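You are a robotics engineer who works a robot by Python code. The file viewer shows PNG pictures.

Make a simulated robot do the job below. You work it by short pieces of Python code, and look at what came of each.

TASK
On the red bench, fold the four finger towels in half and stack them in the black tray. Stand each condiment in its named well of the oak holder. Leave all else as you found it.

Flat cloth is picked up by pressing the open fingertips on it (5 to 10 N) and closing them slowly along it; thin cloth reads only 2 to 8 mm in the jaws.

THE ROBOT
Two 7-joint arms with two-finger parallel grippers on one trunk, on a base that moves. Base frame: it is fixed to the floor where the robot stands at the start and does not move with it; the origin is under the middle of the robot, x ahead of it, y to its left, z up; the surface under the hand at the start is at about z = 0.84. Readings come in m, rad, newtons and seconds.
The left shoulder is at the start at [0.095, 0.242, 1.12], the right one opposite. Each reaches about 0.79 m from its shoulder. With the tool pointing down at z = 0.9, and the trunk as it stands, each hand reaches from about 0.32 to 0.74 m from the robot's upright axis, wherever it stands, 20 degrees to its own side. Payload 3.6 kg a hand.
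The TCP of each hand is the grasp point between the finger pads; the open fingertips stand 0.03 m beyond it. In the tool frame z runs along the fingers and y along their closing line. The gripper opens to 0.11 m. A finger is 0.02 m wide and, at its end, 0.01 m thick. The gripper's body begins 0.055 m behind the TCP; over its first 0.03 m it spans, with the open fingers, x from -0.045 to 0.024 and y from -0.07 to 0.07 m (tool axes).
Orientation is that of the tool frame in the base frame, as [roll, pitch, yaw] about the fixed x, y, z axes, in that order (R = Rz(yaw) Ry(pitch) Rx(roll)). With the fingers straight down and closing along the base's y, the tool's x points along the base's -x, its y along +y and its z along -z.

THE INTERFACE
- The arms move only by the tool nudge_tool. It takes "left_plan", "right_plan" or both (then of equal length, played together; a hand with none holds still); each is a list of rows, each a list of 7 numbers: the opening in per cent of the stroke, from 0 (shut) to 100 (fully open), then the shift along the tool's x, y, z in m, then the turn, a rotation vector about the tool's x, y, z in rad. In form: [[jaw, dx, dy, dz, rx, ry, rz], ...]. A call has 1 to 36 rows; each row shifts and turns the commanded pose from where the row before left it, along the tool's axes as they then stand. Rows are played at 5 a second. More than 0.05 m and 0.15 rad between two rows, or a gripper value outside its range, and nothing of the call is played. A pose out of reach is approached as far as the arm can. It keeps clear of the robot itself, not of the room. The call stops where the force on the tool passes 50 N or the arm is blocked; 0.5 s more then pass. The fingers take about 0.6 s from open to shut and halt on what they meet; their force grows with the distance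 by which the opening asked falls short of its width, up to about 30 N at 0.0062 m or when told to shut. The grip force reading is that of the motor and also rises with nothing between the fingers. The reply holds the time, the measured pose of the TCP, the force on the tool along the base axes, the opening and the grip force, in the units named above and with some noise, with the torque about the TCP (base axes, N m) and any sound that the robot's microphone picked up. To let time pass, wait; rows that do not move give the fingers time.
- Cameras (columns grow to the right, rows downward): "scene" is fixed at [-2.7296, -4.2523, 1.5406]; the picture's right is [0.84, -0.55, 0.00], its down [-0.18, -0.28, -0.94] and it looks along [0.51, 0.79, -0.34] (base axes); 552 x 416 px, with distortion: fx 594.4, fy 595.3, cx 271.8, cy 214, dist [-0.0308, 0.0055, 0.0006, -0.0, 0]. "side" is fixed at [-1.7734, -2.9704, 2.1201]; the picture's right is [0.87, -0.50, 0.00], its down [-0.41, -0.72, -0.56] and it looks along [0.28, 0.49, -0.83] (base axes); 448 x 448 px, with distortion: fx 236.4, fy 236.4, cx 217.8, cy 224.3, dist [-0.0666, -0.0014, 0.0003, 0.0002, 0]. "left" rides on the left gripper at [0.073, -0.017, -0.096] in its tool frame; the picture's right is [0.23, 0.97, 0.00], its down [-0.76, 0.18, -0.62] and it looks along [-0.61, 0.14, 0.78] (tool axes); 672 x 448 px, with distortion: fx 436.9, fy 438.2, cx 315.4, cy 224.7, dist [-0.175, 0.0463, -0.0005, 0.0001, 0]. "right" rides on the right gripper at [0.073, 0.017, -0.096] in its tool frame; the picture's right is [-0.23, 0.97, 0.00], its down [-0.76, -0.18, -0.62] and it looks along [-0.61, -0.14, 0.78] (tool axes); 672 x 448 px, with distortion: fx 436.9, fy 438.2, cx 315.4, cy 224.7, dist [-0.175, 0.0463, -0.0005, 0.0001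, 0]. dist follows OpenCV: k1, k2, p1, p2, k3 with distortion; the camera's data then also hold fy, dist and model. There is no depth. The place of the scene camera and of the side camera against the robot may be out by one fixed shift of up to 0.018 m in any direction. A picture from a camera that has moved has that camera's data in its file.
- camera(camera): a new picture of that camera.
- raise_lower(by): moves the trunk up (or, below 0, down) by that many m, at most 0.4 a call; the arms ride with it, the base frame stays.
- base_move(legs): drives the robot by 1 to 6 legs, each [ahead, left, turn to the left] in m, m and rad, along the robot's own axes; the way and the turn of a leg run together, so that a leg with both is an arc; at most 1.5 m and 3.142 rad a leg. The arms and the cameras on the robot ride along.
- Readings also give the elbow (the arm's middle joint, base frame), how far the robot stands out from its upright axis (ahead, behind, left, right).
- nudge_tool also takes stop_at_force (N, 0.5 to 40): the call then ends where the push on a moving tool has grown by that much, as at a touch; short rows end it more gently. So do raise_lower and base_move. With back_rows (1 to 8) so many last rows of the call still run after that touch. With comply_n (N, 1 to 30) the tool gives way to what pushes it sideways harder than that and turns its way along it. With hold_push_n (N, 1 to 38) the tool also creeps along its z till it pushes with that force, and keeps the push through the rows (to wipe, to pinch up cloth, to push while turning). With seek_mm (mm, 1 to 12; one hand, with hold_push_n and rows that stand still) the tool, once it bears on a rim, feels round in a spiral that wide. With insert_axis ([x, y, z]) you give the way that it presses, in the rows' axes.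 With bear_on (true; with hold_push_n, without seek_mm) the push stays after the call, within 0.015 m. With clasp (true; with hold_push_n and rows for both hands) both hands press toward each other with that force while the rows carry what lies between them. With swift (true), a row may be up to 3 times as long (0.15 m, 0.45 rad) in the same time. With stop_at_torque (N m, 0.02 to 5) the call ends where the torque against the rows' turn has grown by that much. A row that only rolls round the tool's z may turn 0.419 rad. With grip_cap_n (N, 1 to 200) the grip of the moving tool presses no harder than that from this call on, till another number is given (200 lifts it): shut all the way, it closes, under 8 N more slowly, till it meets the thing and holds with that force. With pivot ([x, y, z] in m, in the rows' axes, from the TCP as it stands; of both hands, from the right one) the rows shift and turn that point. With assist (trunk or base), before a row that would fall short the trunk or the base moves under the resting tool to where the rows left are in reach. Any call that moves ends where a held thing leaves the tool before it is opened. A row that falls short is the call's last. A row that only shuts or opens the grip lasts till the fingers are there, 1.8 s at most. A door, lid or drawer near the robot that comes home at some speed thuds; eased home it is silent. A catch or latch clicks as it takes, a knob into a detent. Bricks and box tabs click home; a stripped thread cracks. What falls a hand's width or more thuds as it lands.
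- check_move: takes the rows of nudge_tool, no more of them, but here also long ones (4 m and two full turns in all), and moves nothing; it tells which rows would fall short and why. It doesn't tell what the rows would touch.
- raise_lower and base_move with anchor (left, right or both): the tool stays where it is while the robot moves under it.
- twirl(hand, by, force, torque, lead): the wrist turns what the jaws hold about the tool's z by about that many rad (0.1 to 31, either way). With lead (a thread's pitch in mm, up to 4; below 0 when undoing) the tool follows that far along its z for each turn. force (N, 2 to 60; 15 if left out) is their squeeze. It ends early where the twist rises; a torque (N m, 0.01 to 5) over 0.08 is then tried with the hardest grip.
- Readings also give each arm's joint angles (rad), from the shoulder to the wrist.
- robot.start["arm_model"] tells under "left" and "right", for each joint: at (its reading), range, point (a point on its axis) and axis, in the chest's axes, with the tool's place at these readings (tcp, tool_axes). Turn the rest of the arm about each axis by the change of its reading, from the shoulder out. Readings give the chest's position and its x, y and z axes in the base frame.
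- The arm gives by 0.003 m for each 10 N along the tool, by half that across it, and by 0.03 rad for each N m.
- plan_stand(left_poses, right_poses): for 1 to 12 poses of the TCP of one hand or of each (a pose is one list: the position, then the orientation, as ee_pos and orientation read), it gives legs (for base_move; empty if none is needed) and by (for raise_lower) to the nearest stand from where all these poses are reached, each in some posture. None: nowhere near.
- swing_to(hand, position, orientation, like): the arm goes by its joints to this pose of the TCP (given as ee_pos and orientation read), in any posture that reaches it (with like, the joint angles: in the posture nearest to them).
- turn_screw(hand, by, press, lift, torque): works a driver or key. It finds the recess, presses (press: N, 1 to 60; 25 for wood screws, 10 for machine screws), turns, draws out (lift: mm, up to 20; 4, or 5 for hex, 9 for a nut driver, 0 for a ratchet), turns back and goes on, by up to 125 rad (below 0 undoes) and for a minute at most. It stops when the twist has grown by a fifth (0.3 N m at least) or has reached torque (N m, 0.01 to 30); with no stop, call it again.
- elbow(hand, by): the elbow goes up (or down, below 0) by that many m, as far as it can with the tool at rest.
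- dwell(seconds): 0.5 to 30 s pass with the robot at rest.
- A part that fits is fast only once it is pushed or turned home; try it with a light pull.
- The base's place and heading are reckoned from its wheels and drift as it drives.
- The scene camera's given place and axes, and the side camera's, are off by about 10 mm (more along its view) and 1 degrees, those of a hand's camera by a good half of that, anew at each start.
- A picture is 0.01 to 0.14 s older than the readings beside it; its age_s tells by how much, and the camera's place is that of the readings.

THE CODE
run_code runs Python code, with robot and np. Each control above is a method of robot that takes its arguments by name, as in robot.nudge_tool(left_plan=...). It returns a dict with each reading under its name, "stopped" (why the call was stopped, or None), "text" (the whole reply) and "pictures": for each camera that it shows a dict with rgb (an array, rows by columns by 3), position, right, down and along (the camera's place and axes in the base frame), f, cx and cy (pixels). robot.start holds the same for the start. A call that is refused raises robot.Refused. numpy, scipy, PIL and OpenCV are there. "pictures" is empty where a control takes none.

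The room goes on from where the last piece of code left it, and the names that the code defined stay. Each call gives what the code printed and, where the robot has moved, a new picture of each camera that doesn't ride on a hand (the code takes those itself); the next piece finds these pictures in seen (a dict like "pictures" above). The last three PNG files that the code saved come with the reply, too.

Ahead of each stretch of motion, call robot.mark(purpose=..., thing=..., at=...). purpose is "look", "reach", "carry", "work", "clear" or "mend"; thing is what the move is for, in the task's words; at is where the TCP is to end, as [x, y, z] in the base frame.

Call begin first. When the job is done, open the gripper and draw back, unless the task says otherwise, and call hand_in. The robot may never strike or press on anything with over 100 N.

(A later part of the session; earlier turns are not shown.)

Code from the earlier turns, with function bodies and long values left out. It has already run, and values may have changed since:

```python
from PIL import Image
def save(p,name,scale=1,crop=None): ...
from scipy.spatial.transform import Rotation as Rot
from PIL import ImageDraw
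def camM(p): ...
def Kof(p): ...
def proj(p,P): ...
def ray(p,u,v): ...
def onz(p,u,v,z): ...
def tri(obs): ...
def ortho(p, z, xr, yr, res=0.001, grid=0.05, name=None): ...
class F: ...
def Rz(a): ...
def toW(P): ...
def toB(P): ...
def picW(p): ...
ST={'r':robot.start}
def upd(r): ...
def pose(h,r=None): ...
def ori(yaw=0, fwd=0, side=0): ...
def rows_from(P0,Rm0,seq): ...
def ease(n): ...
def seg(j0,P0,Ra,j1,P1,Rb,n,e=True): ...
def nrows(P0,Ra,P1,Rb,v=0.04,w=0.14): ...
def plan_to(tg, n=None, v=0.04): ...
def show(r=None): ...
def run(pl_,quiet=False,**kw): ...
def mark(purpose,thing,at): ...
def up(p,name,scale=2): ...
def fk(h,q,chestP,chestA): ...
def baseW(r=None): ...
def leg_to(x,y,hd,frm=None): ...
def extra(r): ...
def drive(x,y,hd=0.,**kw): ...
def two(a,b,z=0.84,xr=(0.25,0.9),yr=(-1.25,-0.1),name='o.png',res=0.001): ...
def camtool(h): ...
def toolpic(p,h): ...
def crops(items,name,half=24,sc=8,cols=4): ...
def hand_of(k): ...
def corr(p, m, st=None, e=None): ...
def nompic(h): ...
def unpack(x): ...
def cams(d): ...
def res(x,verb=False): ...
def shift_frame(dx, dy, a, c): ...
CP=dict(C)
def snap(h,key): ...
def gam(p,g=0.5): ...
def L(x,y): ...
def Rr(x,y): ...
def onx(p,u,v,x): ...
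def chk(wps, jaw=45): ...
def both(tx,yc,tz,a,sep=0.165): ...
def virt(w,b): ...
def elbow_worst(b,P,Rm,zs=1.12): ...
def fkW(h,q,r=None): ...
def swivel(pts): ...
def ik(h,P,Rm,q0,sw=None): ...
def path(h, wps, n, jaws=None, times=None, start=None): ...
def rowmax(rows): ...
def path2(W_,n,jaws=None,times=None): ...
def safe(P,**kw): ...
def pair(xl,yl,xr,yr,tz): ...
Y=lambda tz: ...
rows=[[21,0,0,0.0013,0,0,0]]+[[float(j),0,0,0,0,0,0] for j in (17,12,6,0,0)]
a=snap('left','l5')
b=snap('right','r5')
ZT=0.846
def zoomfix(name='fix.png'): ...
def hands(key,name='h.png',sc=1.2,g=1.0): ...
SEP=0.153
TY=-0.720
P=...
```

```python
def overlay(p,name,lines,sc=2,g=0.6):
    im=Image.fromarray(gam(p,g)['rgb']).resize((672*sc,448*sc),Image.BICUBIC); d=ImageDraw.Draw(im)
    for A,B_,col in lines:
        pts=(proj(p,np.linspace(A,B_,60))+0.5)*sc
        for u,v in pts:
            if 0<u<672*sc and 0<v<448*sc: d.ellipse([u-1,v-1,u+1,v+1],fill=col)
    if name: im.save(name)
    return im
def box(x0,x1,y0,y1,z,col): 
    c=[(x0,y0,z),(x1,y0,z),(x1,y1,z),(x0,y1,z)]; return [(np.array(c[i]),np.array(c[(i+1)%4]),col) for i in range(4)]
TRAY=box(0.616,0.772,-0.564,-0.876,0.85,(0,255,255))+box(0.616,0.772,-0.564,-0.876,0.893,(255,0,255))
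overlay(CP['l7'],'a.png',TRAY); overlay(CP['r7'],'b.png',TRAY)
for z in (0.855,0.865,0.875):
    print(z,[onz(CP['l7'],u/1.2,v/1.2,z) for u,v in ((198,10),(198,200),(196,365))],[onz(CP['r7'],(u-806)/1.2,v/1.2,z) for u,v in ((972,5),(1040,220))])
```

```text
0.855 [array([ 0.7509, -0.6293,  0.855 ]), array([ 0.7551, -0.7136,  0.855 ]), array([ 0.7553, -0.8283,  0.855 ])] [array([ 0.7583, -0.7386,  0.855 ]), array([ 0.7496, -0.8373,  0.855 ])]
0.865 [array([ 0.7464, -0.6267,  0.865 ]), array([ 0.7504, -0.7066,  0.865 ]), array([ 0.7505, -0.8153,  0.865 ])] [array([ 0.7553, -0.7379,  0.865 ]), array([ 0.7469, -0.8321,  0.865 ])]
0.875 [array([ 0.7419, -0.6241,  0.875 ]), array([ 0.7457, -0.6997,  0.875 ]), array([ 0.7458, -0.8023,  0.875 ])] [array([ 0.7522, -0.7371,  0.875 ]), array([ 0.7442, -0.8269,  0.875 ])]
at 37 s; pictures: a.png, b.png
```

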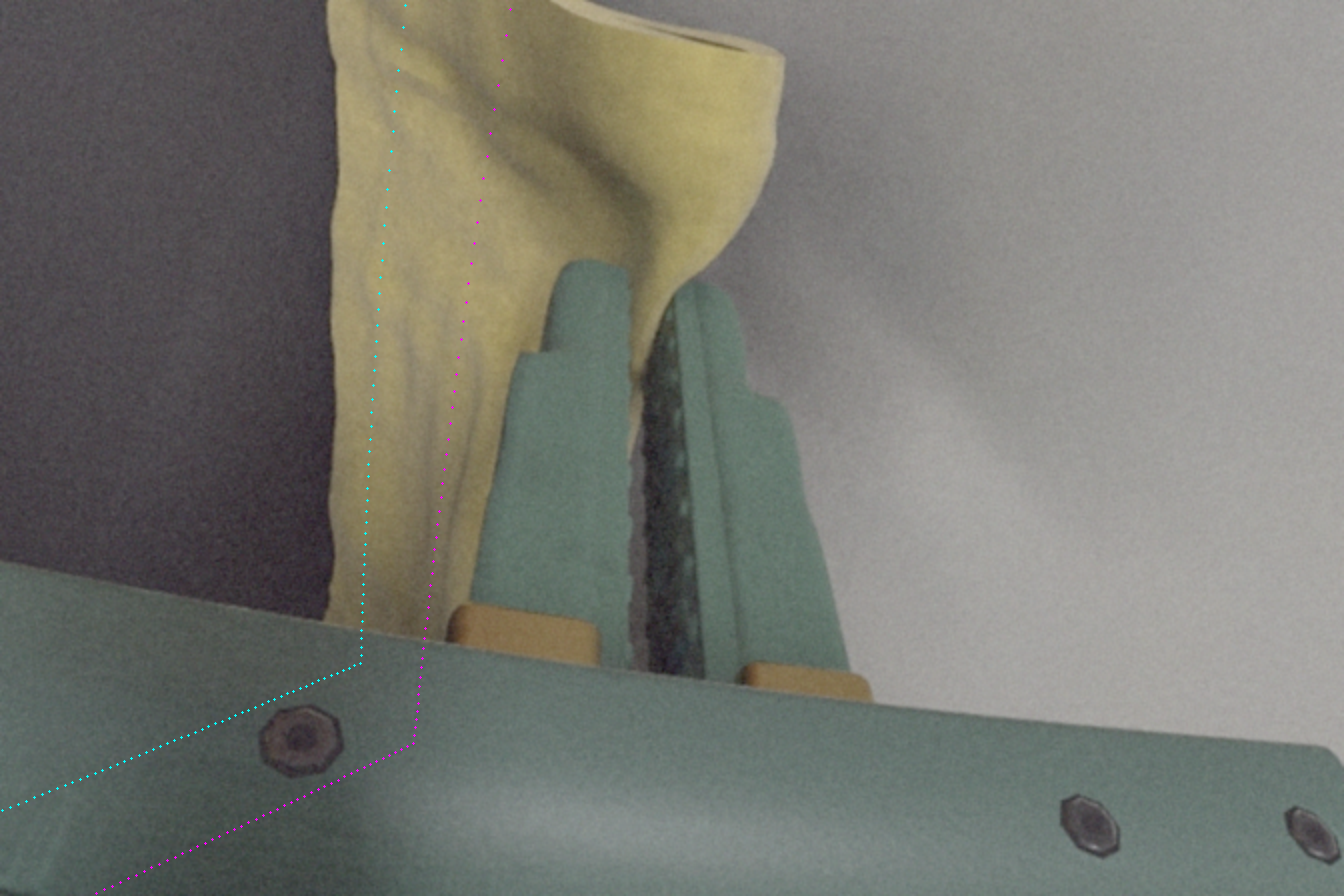

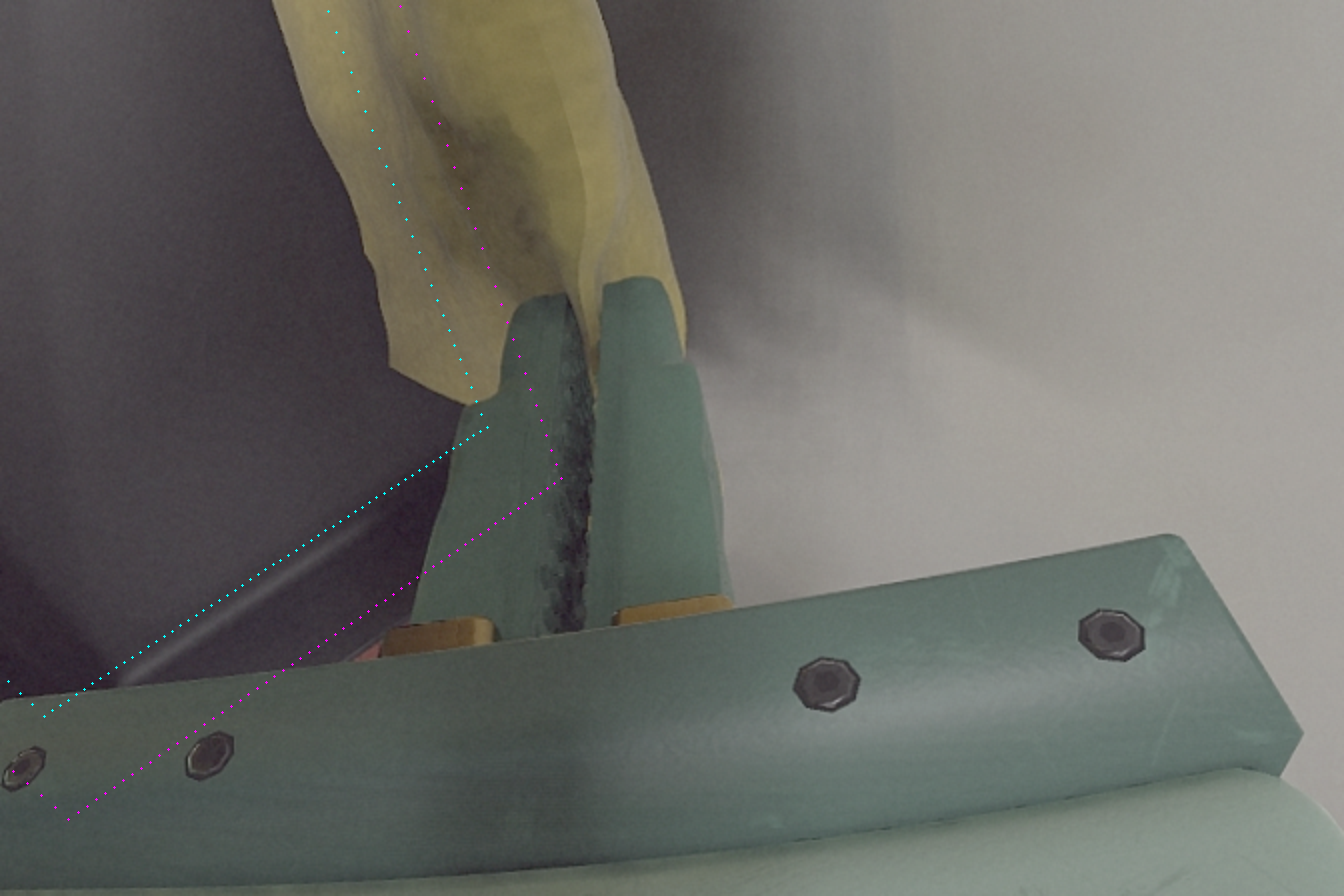

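```python
mark('carry','yellow finger towel',both(0.656,TY,0.882,36,SEP)[2])
P=path2([both(0.740,TY,0.946,40,SEP),both(0.70,TY,0.919,39,SEP),both(0.672,TY,0.897,37,SEP),both(0.656,TY,0.882,36,SEP)],14)
r=safe(P)
a=snap('left','l8'); b=snap('right','r8')
overlay(a,'a.png',TRAY); overlay(b,'b.png',TRAY); two(gam(a,.6),gam(b,.6),z=0.857,xr=(0.55,0.85),yr=(-0.95,-0.5),res=0.0005)
```

```text
row max (0.012, 0.0123) (0.0118, 0.0123)
t 40.3 stopped None base [-0.086, -0.5758, -0.29] out [0.69, 0.29, 0.33, 0.44] chest [ 0.073 -0.584  1.123] travel [-0.236, 0.527]
left [ 0.6388 -0.6426  0.9062] z [ 0.59  -0.006 -0.807] y [0.807 0.002 0.59 ] F [ 0.5 -0.4  0. ] w 0.0053 g 4.4 elb [ 0.432 -0.368  1.054] q [1.562, 0.166, -1.445, 1.381, 1.271, -1.763, 0.332]
right [ 0.6389 -0.7955  0.9073] z [ 0.586 -0.002 -0.81 ] y [ 0.81  -0.003  0.586] F [-1.   1.1 -0.5] w 0.0046 g 29.6 elb [ 0.317 -0.995  1.067] q [1.587, 0.522, -1.464, 1.529, -2.641, 1.395, -1.005]
  >> ["left joints allow a turn about the tool's z of: [3.316, -3.491]", "right joints allow a turn about the tool's z of: [4.189, -2.618]"]
at 40 s; pictures: scene, side, a.png, b.png, o.png
```

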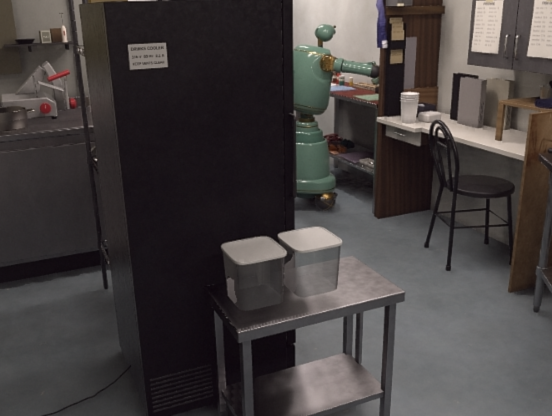

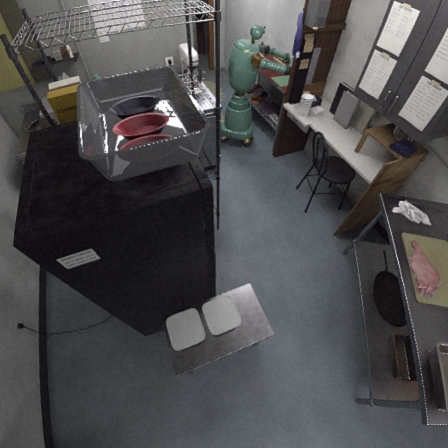

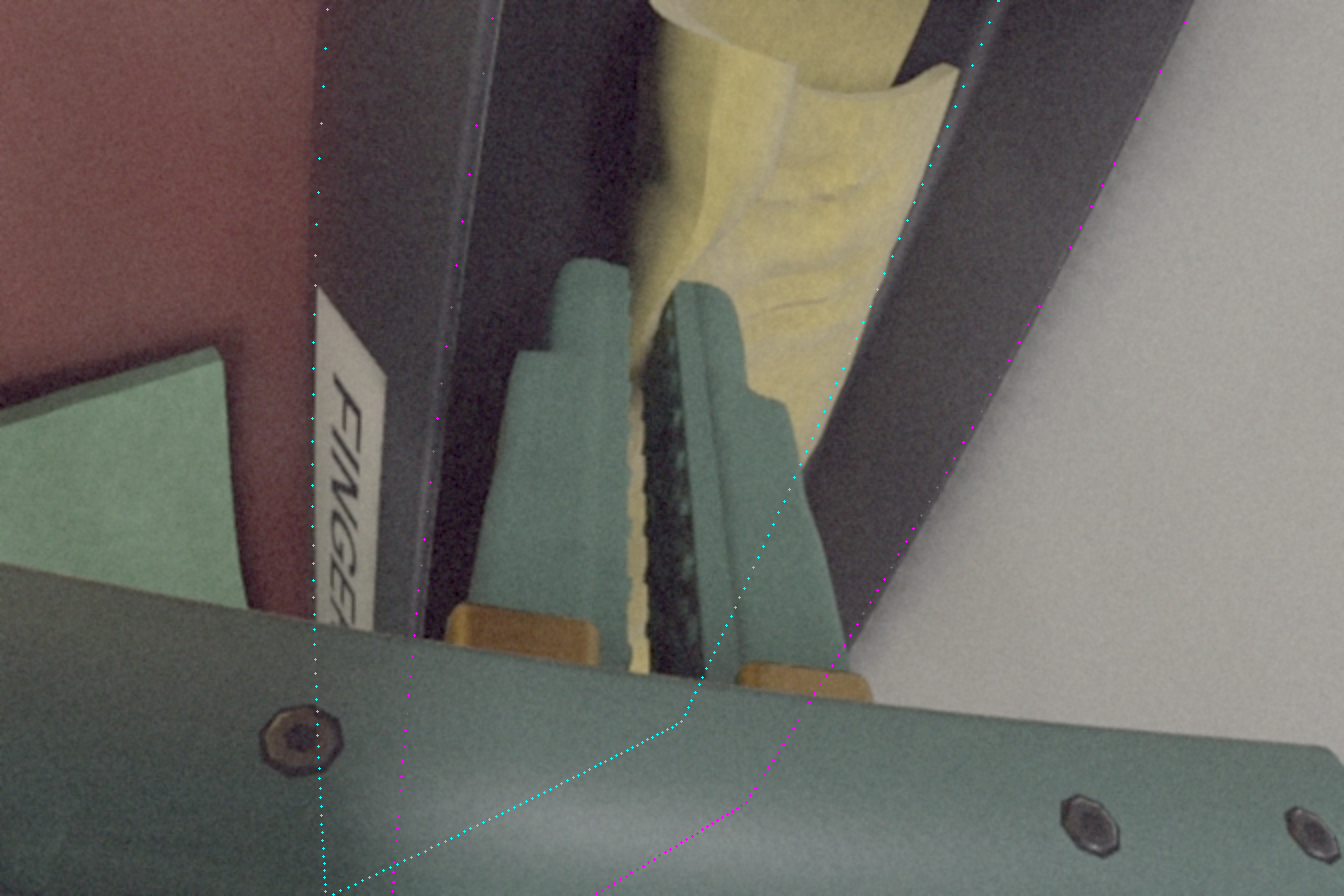

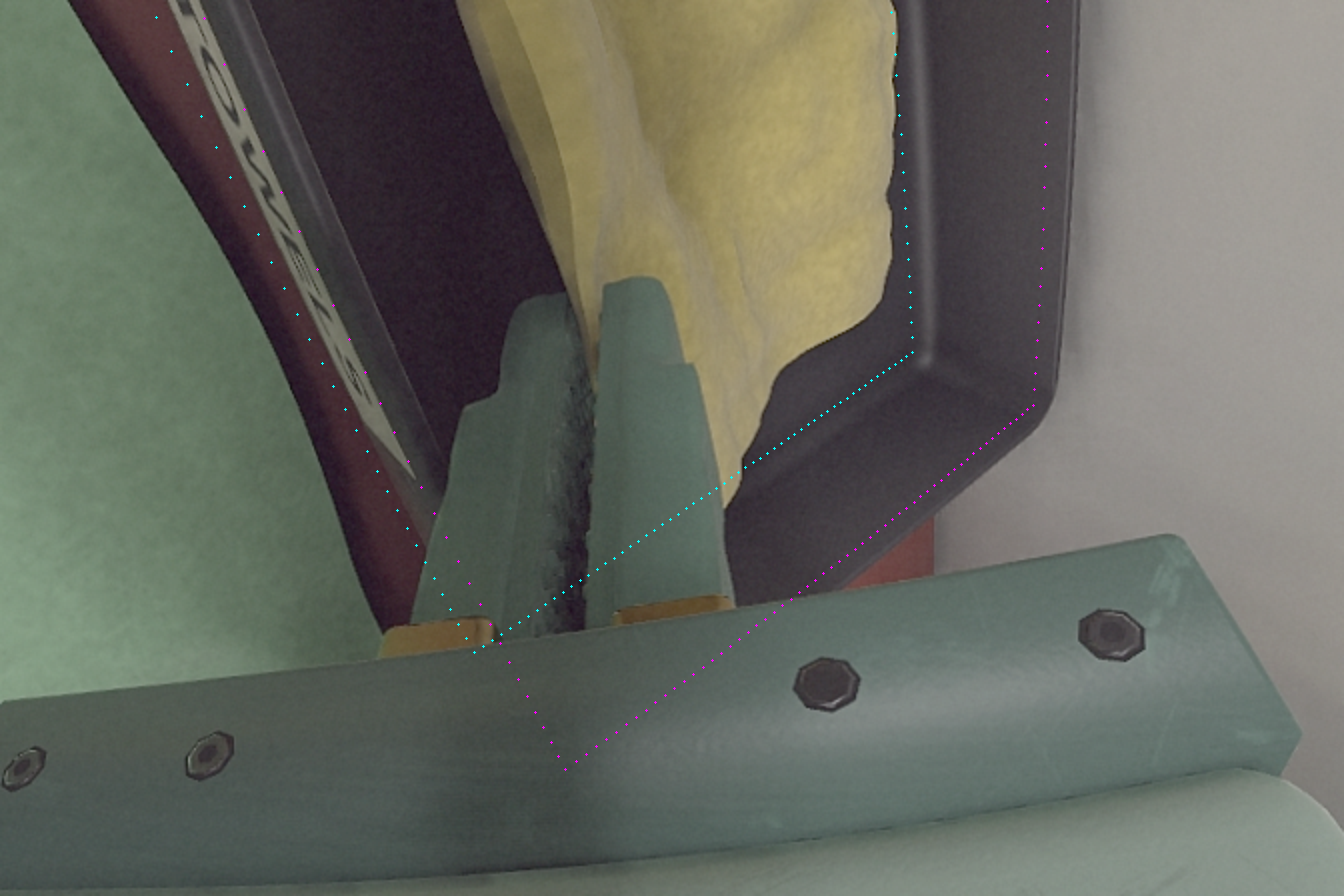

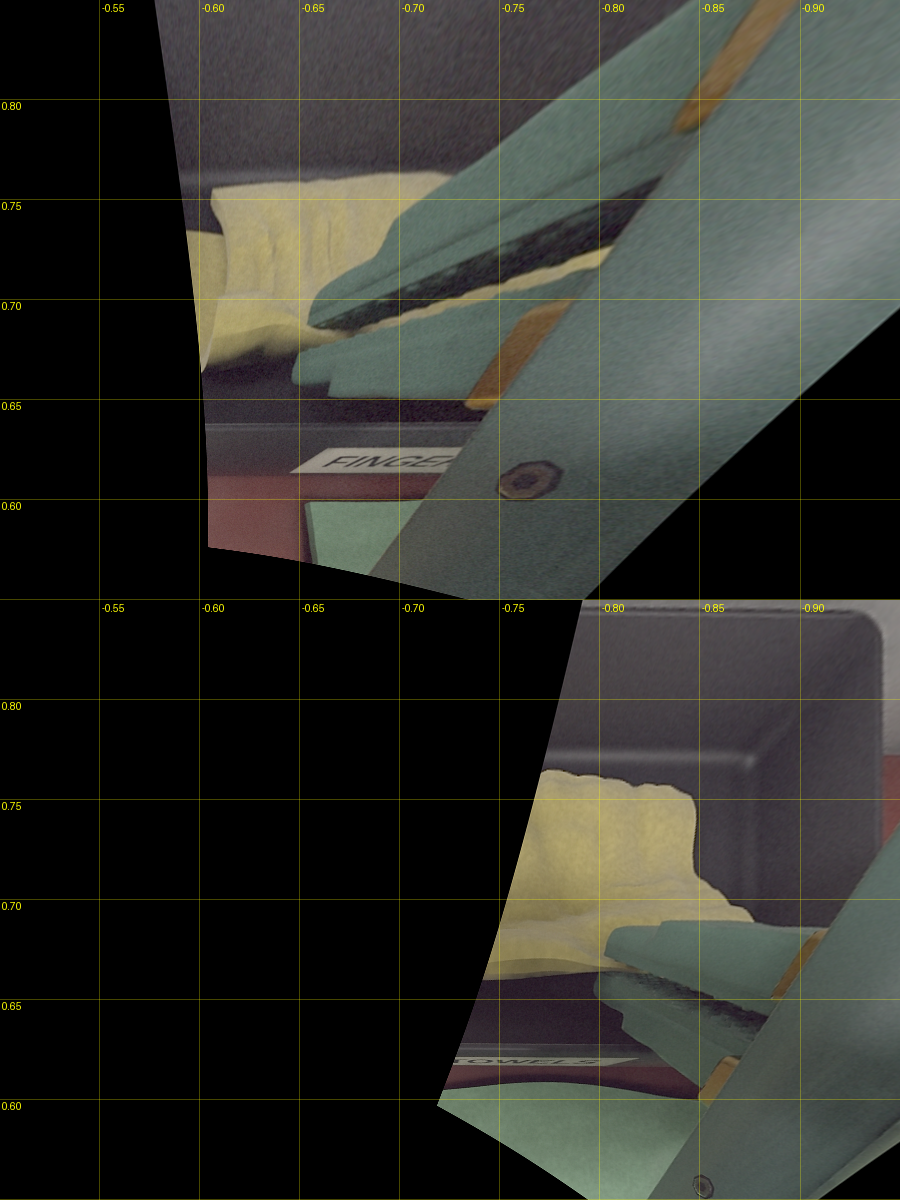

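```python
def off(w,dy=0,dz=0):
    return (w[0]+w[1]@[0,dy,dz],w[1],w[2]+w[3]@[0,dy,dz],w[3])
E=both(0.655,TY,0.873,32,SEP)
mark('carry','yellow finger towel',E[2])
r=safe(path2([E],3),quiet=True); print(r['left_wrist_force'],r['right_wrist_force'])
mark('clear','yellow finger towel',both(0.52,-0.63,1.05,8,0.18)[2])
r=safe(path2([off(E,0.005)],3,[17]),quiet=True); print(r['left_wrist_force'],r['right_wrist_force'],r['left_grip_width'],r['right_grip_width'])
P=path2([off(E,0.005,-0.035),both(0.595,-0.69,0.975,22,0.165),both(0.52,-0.63,1.05,8,0.18)],16,[17,17,17],times=[0,0.3,0.62,1])
r=safe(P)
a=snap('left','l9'); b=snap('right','r9')
overlay(a,'a.png',[]); overlay(b,'b.png',[]); two(gam(a,.6),gam(b,.6),z=0.857,xr=(0.55,0.85),yr=(-0.95,-0.5),res=0.0005)
```

```text
row max (0.0033, 0.0306) (0.0037, 0.0284)
[0.1, -0.3, 0.1] [-0.6, 1.2, -0.5]
row max (0.0022, 0.0023) (0.0024, 0.0016)
[0.1, 0.0, -0.1] [-0.8, 0.9, -0.5] 0.0182 0.0192
row max (0.026, 0.0573) (0.0245, 0.0568)
t 44.1 stopped stopped in row 7 (right hand): the arm was blocked (forearm on something outside); the commanded pose is now the measured one base [-0.086, -0.5758, -0.29] out [0.68, 0.29, 0.33, 0.44] chest [ 0.073 -0.581  1.123] travel [-0.236, 0.527]
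left [ 0.6233 -0.6405  0.9334] z [ 0.53  -0.003 -0.848] y [ 0.848 -0.005  0.53 ] F [0.2 0.  0.1] w 0.0182 g 0.2 elb [ 0.436 -0.367  1.073] q [1.621, 0.169, -1.422, 1.414, 1.442, -1.869, 0.367]
right [ 0.6234 -0.792   0.9316] z [ 0.526  0.002 -0.851] y [0.851 0.006 0.526] F [-0.8  0.9 -0.3] w 0.0192 g 0.1 elb [ 0.317 -0.999  1.086] q [1.656, 0.536, -1.47, 1.566, -2.552, 1.494, -1.068]
  >> ["left joints allow a turn about the tool's z of: [3.316, -2.618]", "right joints allow a turn about the tool's z of: [4.189, -2.269]", 'the right forearm leant on something, up to 47 N', 'hardest press of base, trunk or arm so far: 42 N', 'stops so far: 1', 'stopped in row 7 (right hand): the arm was blocked (forearm on something outside); the commanded pose is now the measured one']
at 44 s; hardest press of base, trunk or arm so far: 42 N; pictures: scene, side, a.png, b.png, o.png
```

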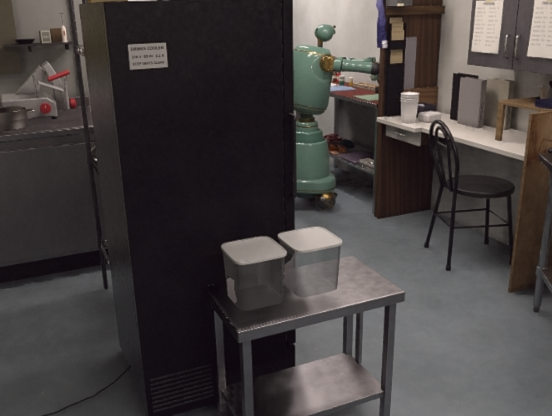

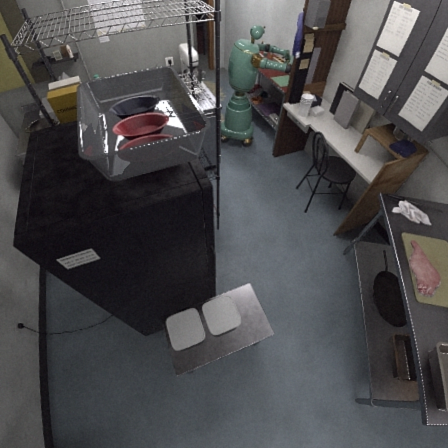

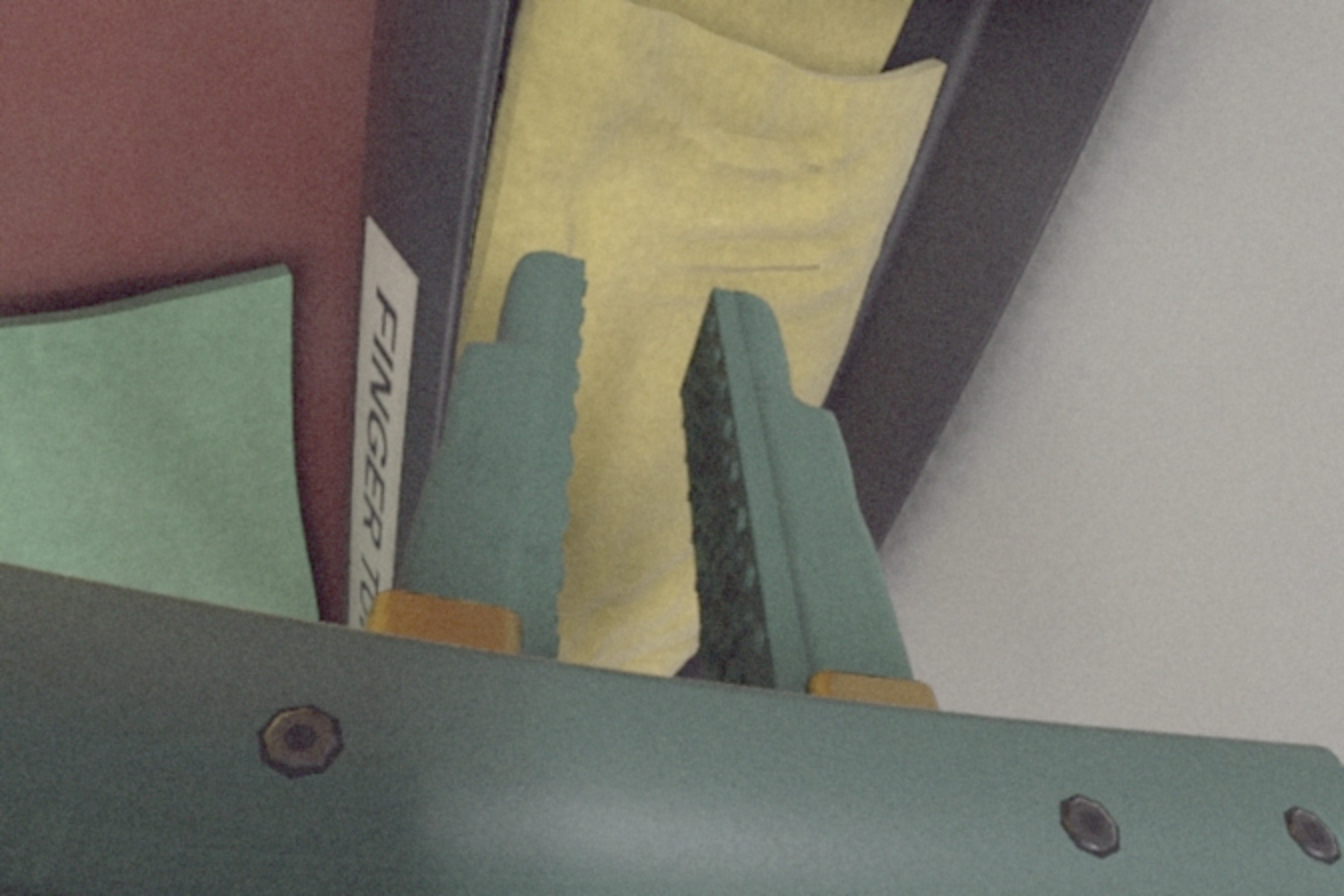

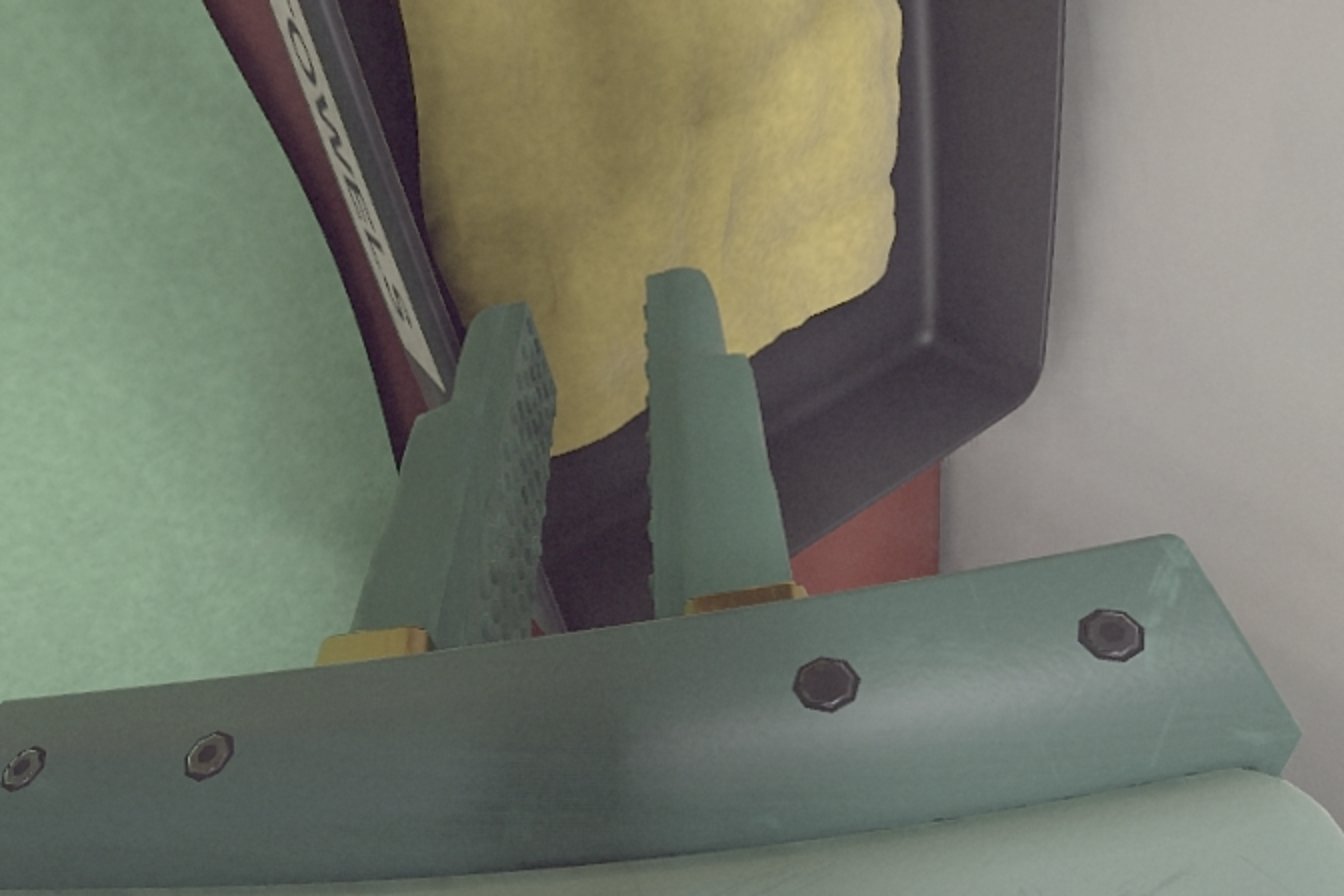

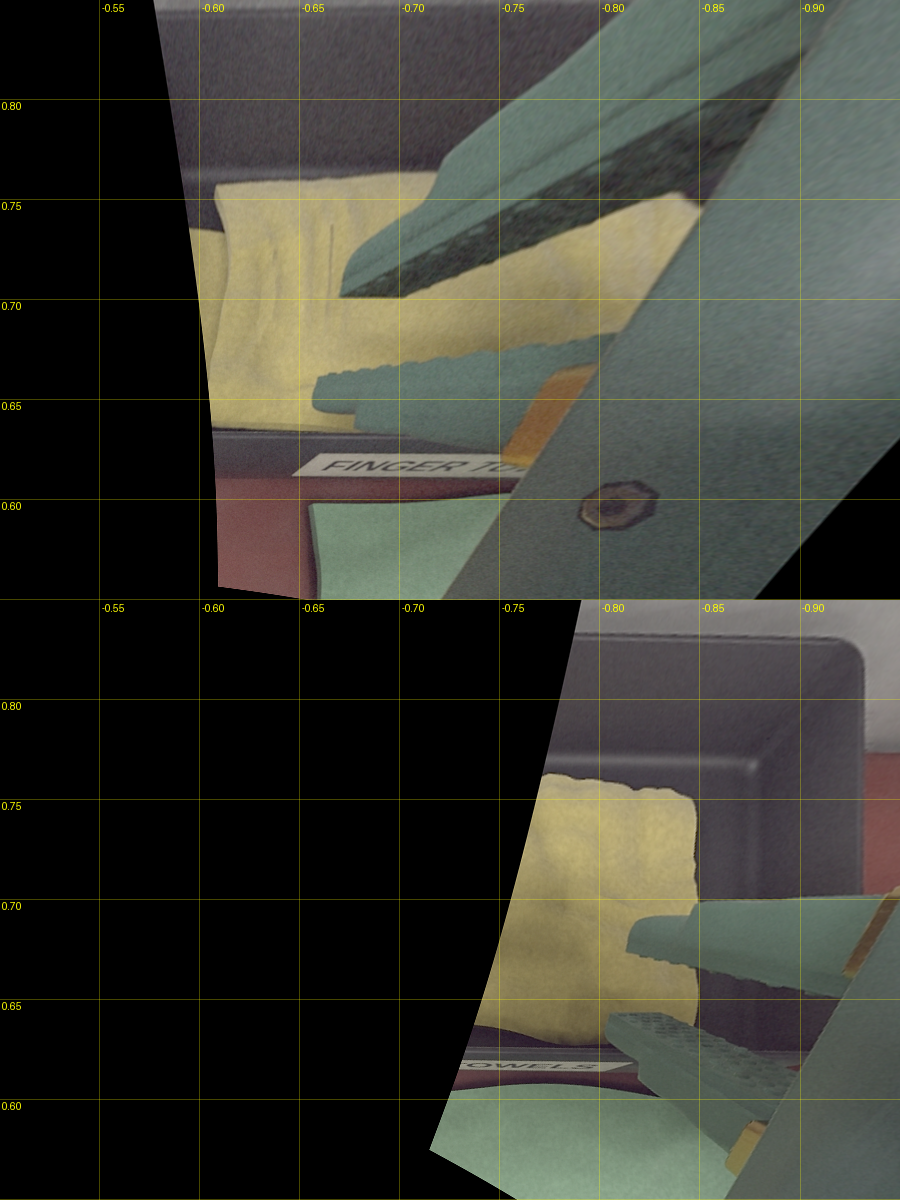

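```python
def sim_elbow(rows,h='right',every=2):
    P,Rm=pose(h); q=np.array(ST['r'][h+'_joint angles']); out=[]
    for i,rw in enumerate(rows):
        P=P+Rm@np.array(rw[1:4]); Rm=Rm@Rot.from_rotvec(rw[4:]).as_matrix()
        if i%every==0 or i==len(rows)-1:
            q,c=ik(h,P,Rm,q,0.); out.append(fkW(h,q)[0][3])
    return np.array(out)
P=path2([both(0.642,-0.685,0.945,22,0.16),both(0.60,-0.63,1.02,12,0.17),both(0.53,-0.60,1.06,3,0.17)],16,[17,17,17])
e=sim_elbow(P['right_plan'],every=1); print(e)
if e[:,1].min()>-1.0 and e[3:,1].max()<-0.5 and e[3:,1].min()>-0.99:
    mark('mend','right arm off the partition',both(0.53,-0.60,1.06,3,0.17)[2])
    r=safe(P)
    a=snap('left','l9'); b=snap('right','r9')
    overlay(a,'a.png',[]); overlay(b,'b.png',[]); two(gam(a,.6),gam(b,.6),z=0.857,xr=(0.55,0.85),yr=(-0.95,-0.5),res=0.0005)
```

```text
row max (0.0203, 0.0441) (0.0192, 0.0428)
[[ 0.3233 -0.9894  1.1109]
 [ 0.3288 -0.9805  1.1173]
 [ 0.3345 -0.9702  1.1246]
 [ 0.3398 -0.9592  1.1323]
 [ 0.3443 -0.9485  1.1404]
 [ 0.3474 -0.9393  1.1489]
 [ 0.3494 -0.9317  1.1575]
 [ 0.3504 -0.9253  1.166 ]
 [ 0.351  -0.9197  1.1739]
 [ 0.3514 -0.9142  1.1808]
 [ 0.3514 -0.9098  1.1867]
 [ 0.3509 -0.9075  1.1919]
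 [ 0.3501 -0.9064  1.1962]
 [ 0.3493 -0.9061  1.1997]
 [ 0.3485 -0.9062  1.2023]
 [ 0.3479 -0.9065  1.2043]]
t 48.4 stopped None base [-0.086, -0.5758, -0.29] out [0.6, 0.29, 0.44, 0.35] chest [ 0.073 -0.584  1.123] travel [-0.236, 0.527]
left [ 0.529  -0.5172  1.0892] z [ 0.055 -0.    -0.999] y [ 0.999 -0.001  0.055] F [ 0.  -0.1  0.7] w 0.0182 g 0.0 elb [ 0.415 -0.258  1.202] q [2.063, 0.517, -1.445, 1.621, 2.597, -2.264, 0.527]
right [ 0.5274 -0.6875  1.0888] z [ 0.055  0.007 -0.998] y [ 0.999 -0.001  0.055] F [ 0.1  0.1 -0.3] w 0.0192 g 0.1 elb [ 0.344 -0.913  1.213] q [2.08, 0.237, -1.487, 1.356, -2.117, 2.168, -1.321]
  >> ["left joints allow a turn about the tool's z of: [4.014, -3.142]", "right joints allow a turn about the tool's z of: [4.712, -1.745]", 'the right forearm leant on something, up to 15 N', 'hardest press of base, trunk or arm so far: 42 N', 'stops so far: 1']
at 48 s; hardest press of base, trunk or arm so far: 42 N; pictures: scene, side, a.png, b.png, o.png
```

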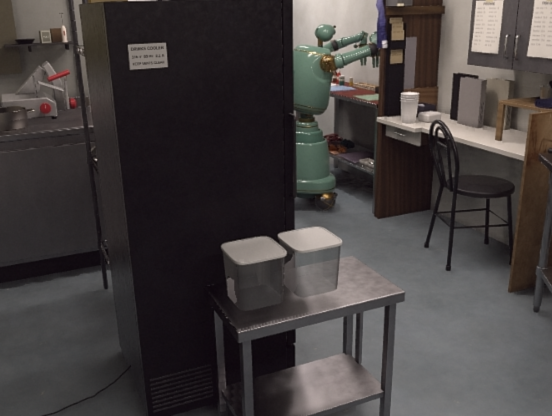

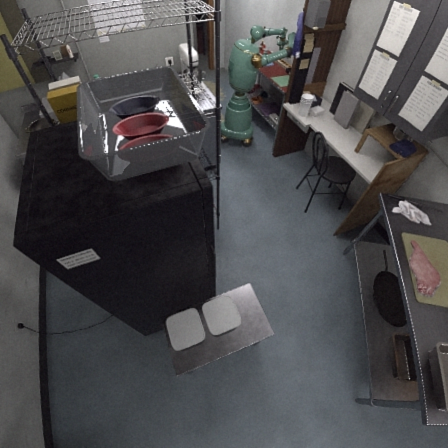

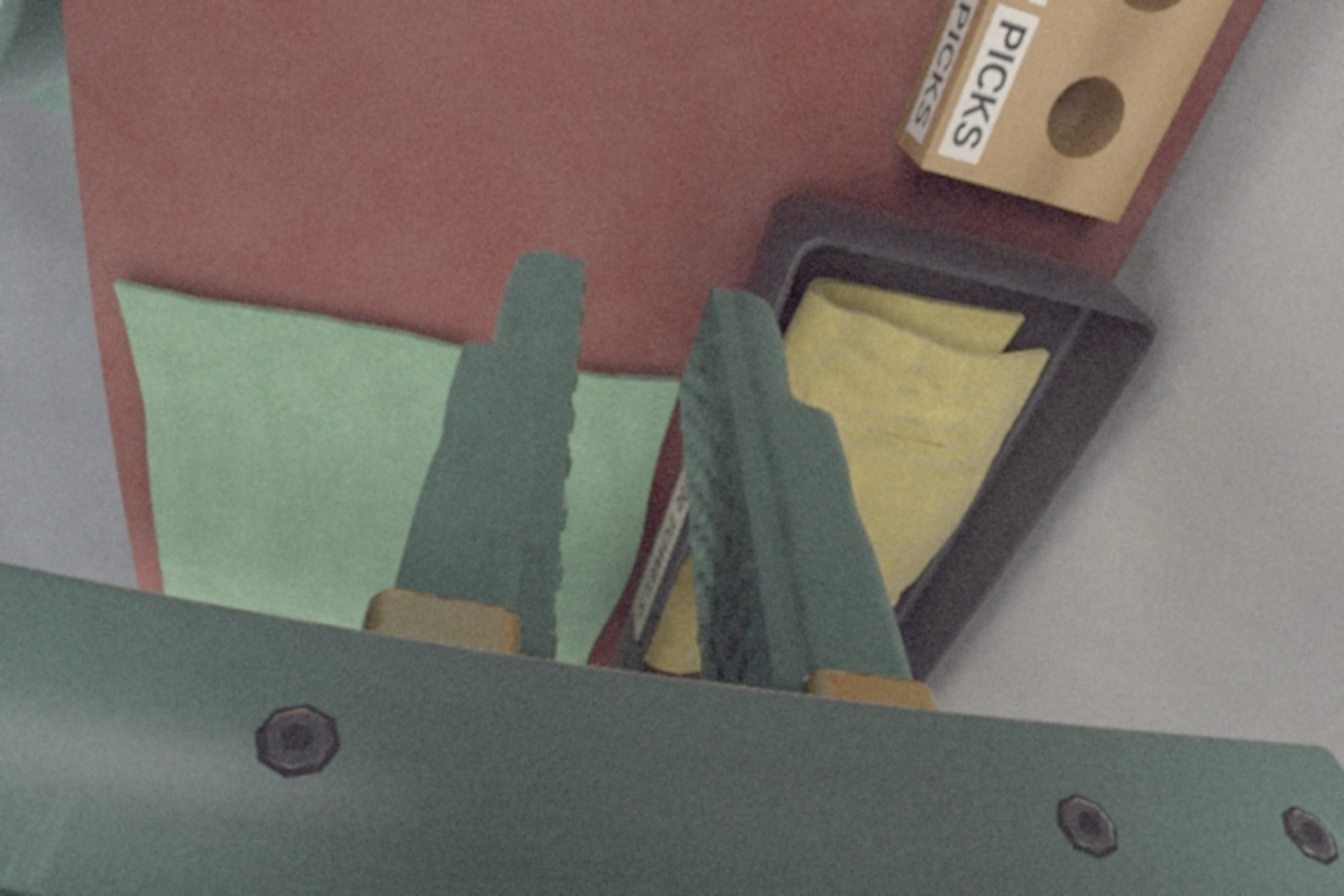

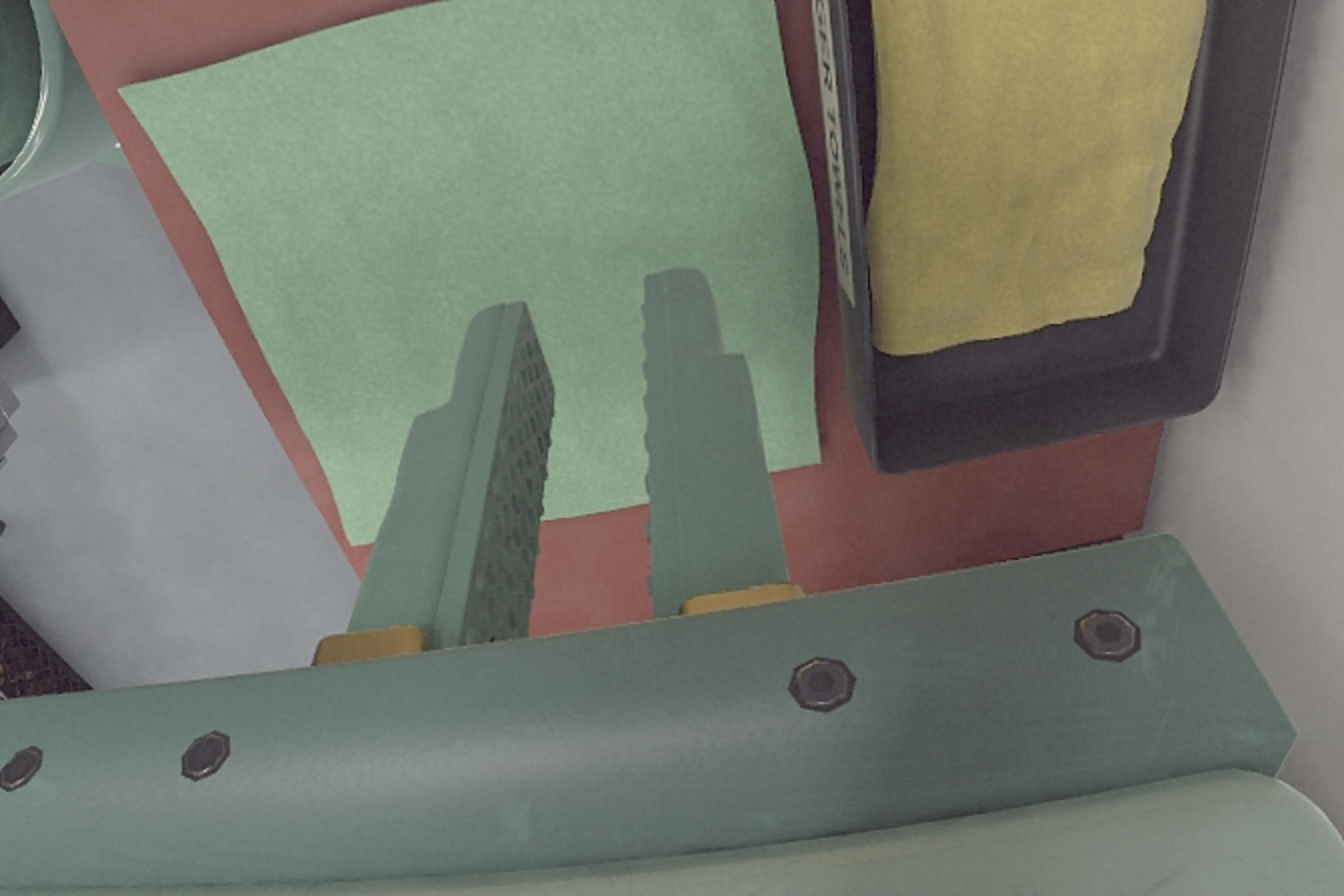

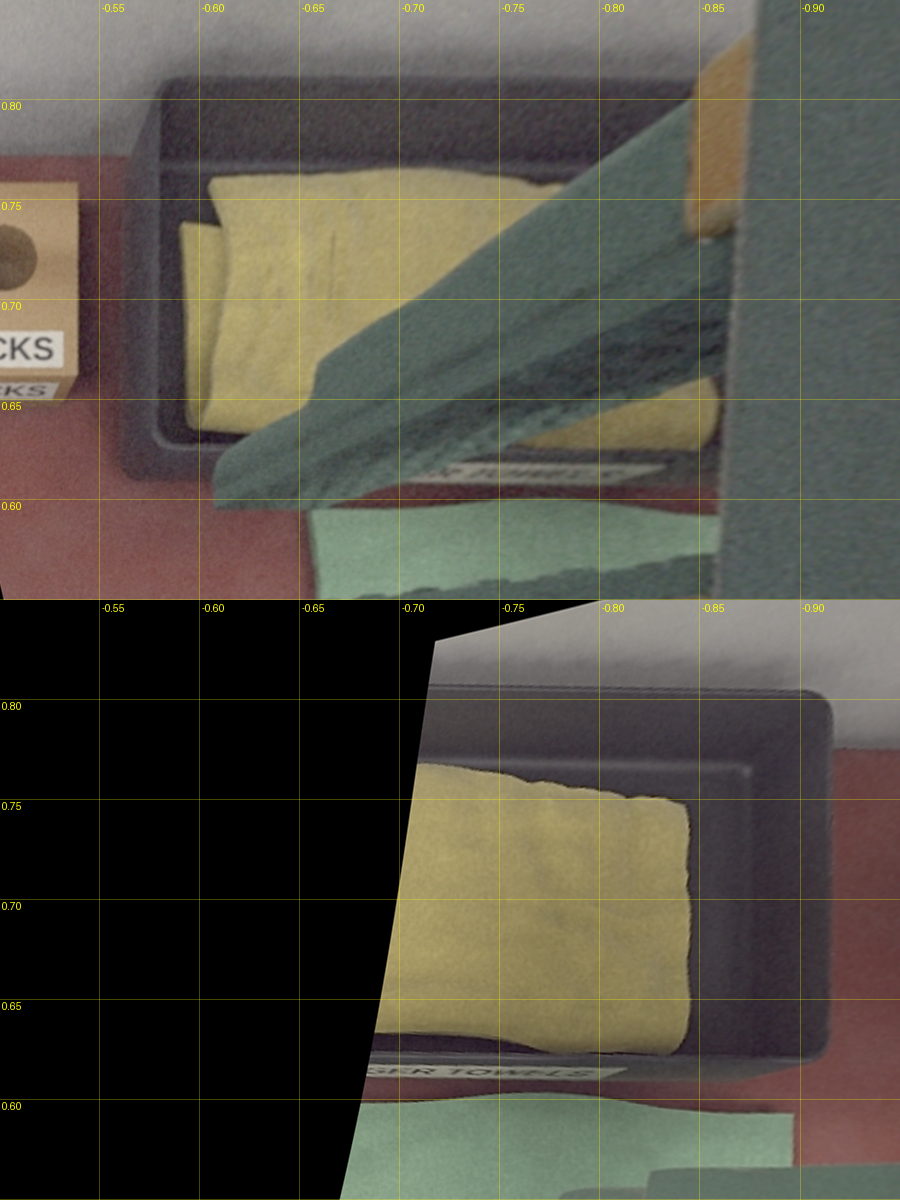

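```python
import time
show()
save(gam(CP['l9'],0.7),'a.png',6,(370,110,590,270))
print('top corner',tri([(CP['l9'],1047/2,349/2),(CP['l8'],958/2,68/2)]))
for z in (0.853,0.857):
    print(z,'top',onz(CP['l9'],1047/2,349/2,z),'bottom',onz(CP['l9'],1024/2,314/2,z))
ortho(gam(CP['r9'],0.8),0.856,(0.59,0.80),(-0.90,-0.69),res=0.00025,name='b.png')
```

```text
t 48.4 stopped None base [-0.086, -0.5758, -0.29] out [0.6, 0.29, 0.44, 0.35] chest [ 0.073 -0.584  1.123] travel [-0.236, 0.527]
left [ 0.529  -0.5172  1.0892] z [ 0.055 -0.    -0.999] y [ 0.999 -0.001  0.055] F [ 0.  -0.1  0.7] w 0.0182 g 0.0 elb [ 0.415 -0.258  1.202] q [2.063, 0.517, -1.445, 1.621, 2.597, -2.264, 0.527]
right [ 0.5274 -0.6875  1.0888] z [ 0.055  0.007 -0.998] y [ 0.999 -0.001  0.055] F [ 0.1  0.1 -0.3] w 0.0192 g 0.1 elb [ 0.344 -0.913  1.213] q [2.08, 0.237, -1.487, 1.356, -2.117, 2.168, -1.321]
top corner (array([ 0.7633, -0.6068,  0.852 ]), [array([-0. ,  0.3]), array([-0.1, -0.7])])
0.853 top [ 0.7623 -0.606   0.853 ] bottom [ 0.7413 -0.5915  0.853 ]
0.857 top [ 0.7591 -0.6041  0.857 ] bottom [ 0.7384 -0.5898  0.857 ]
at 48 s; hardest press of base, trunk or arm so far: 42 N; pictures: a.png, b.png
```

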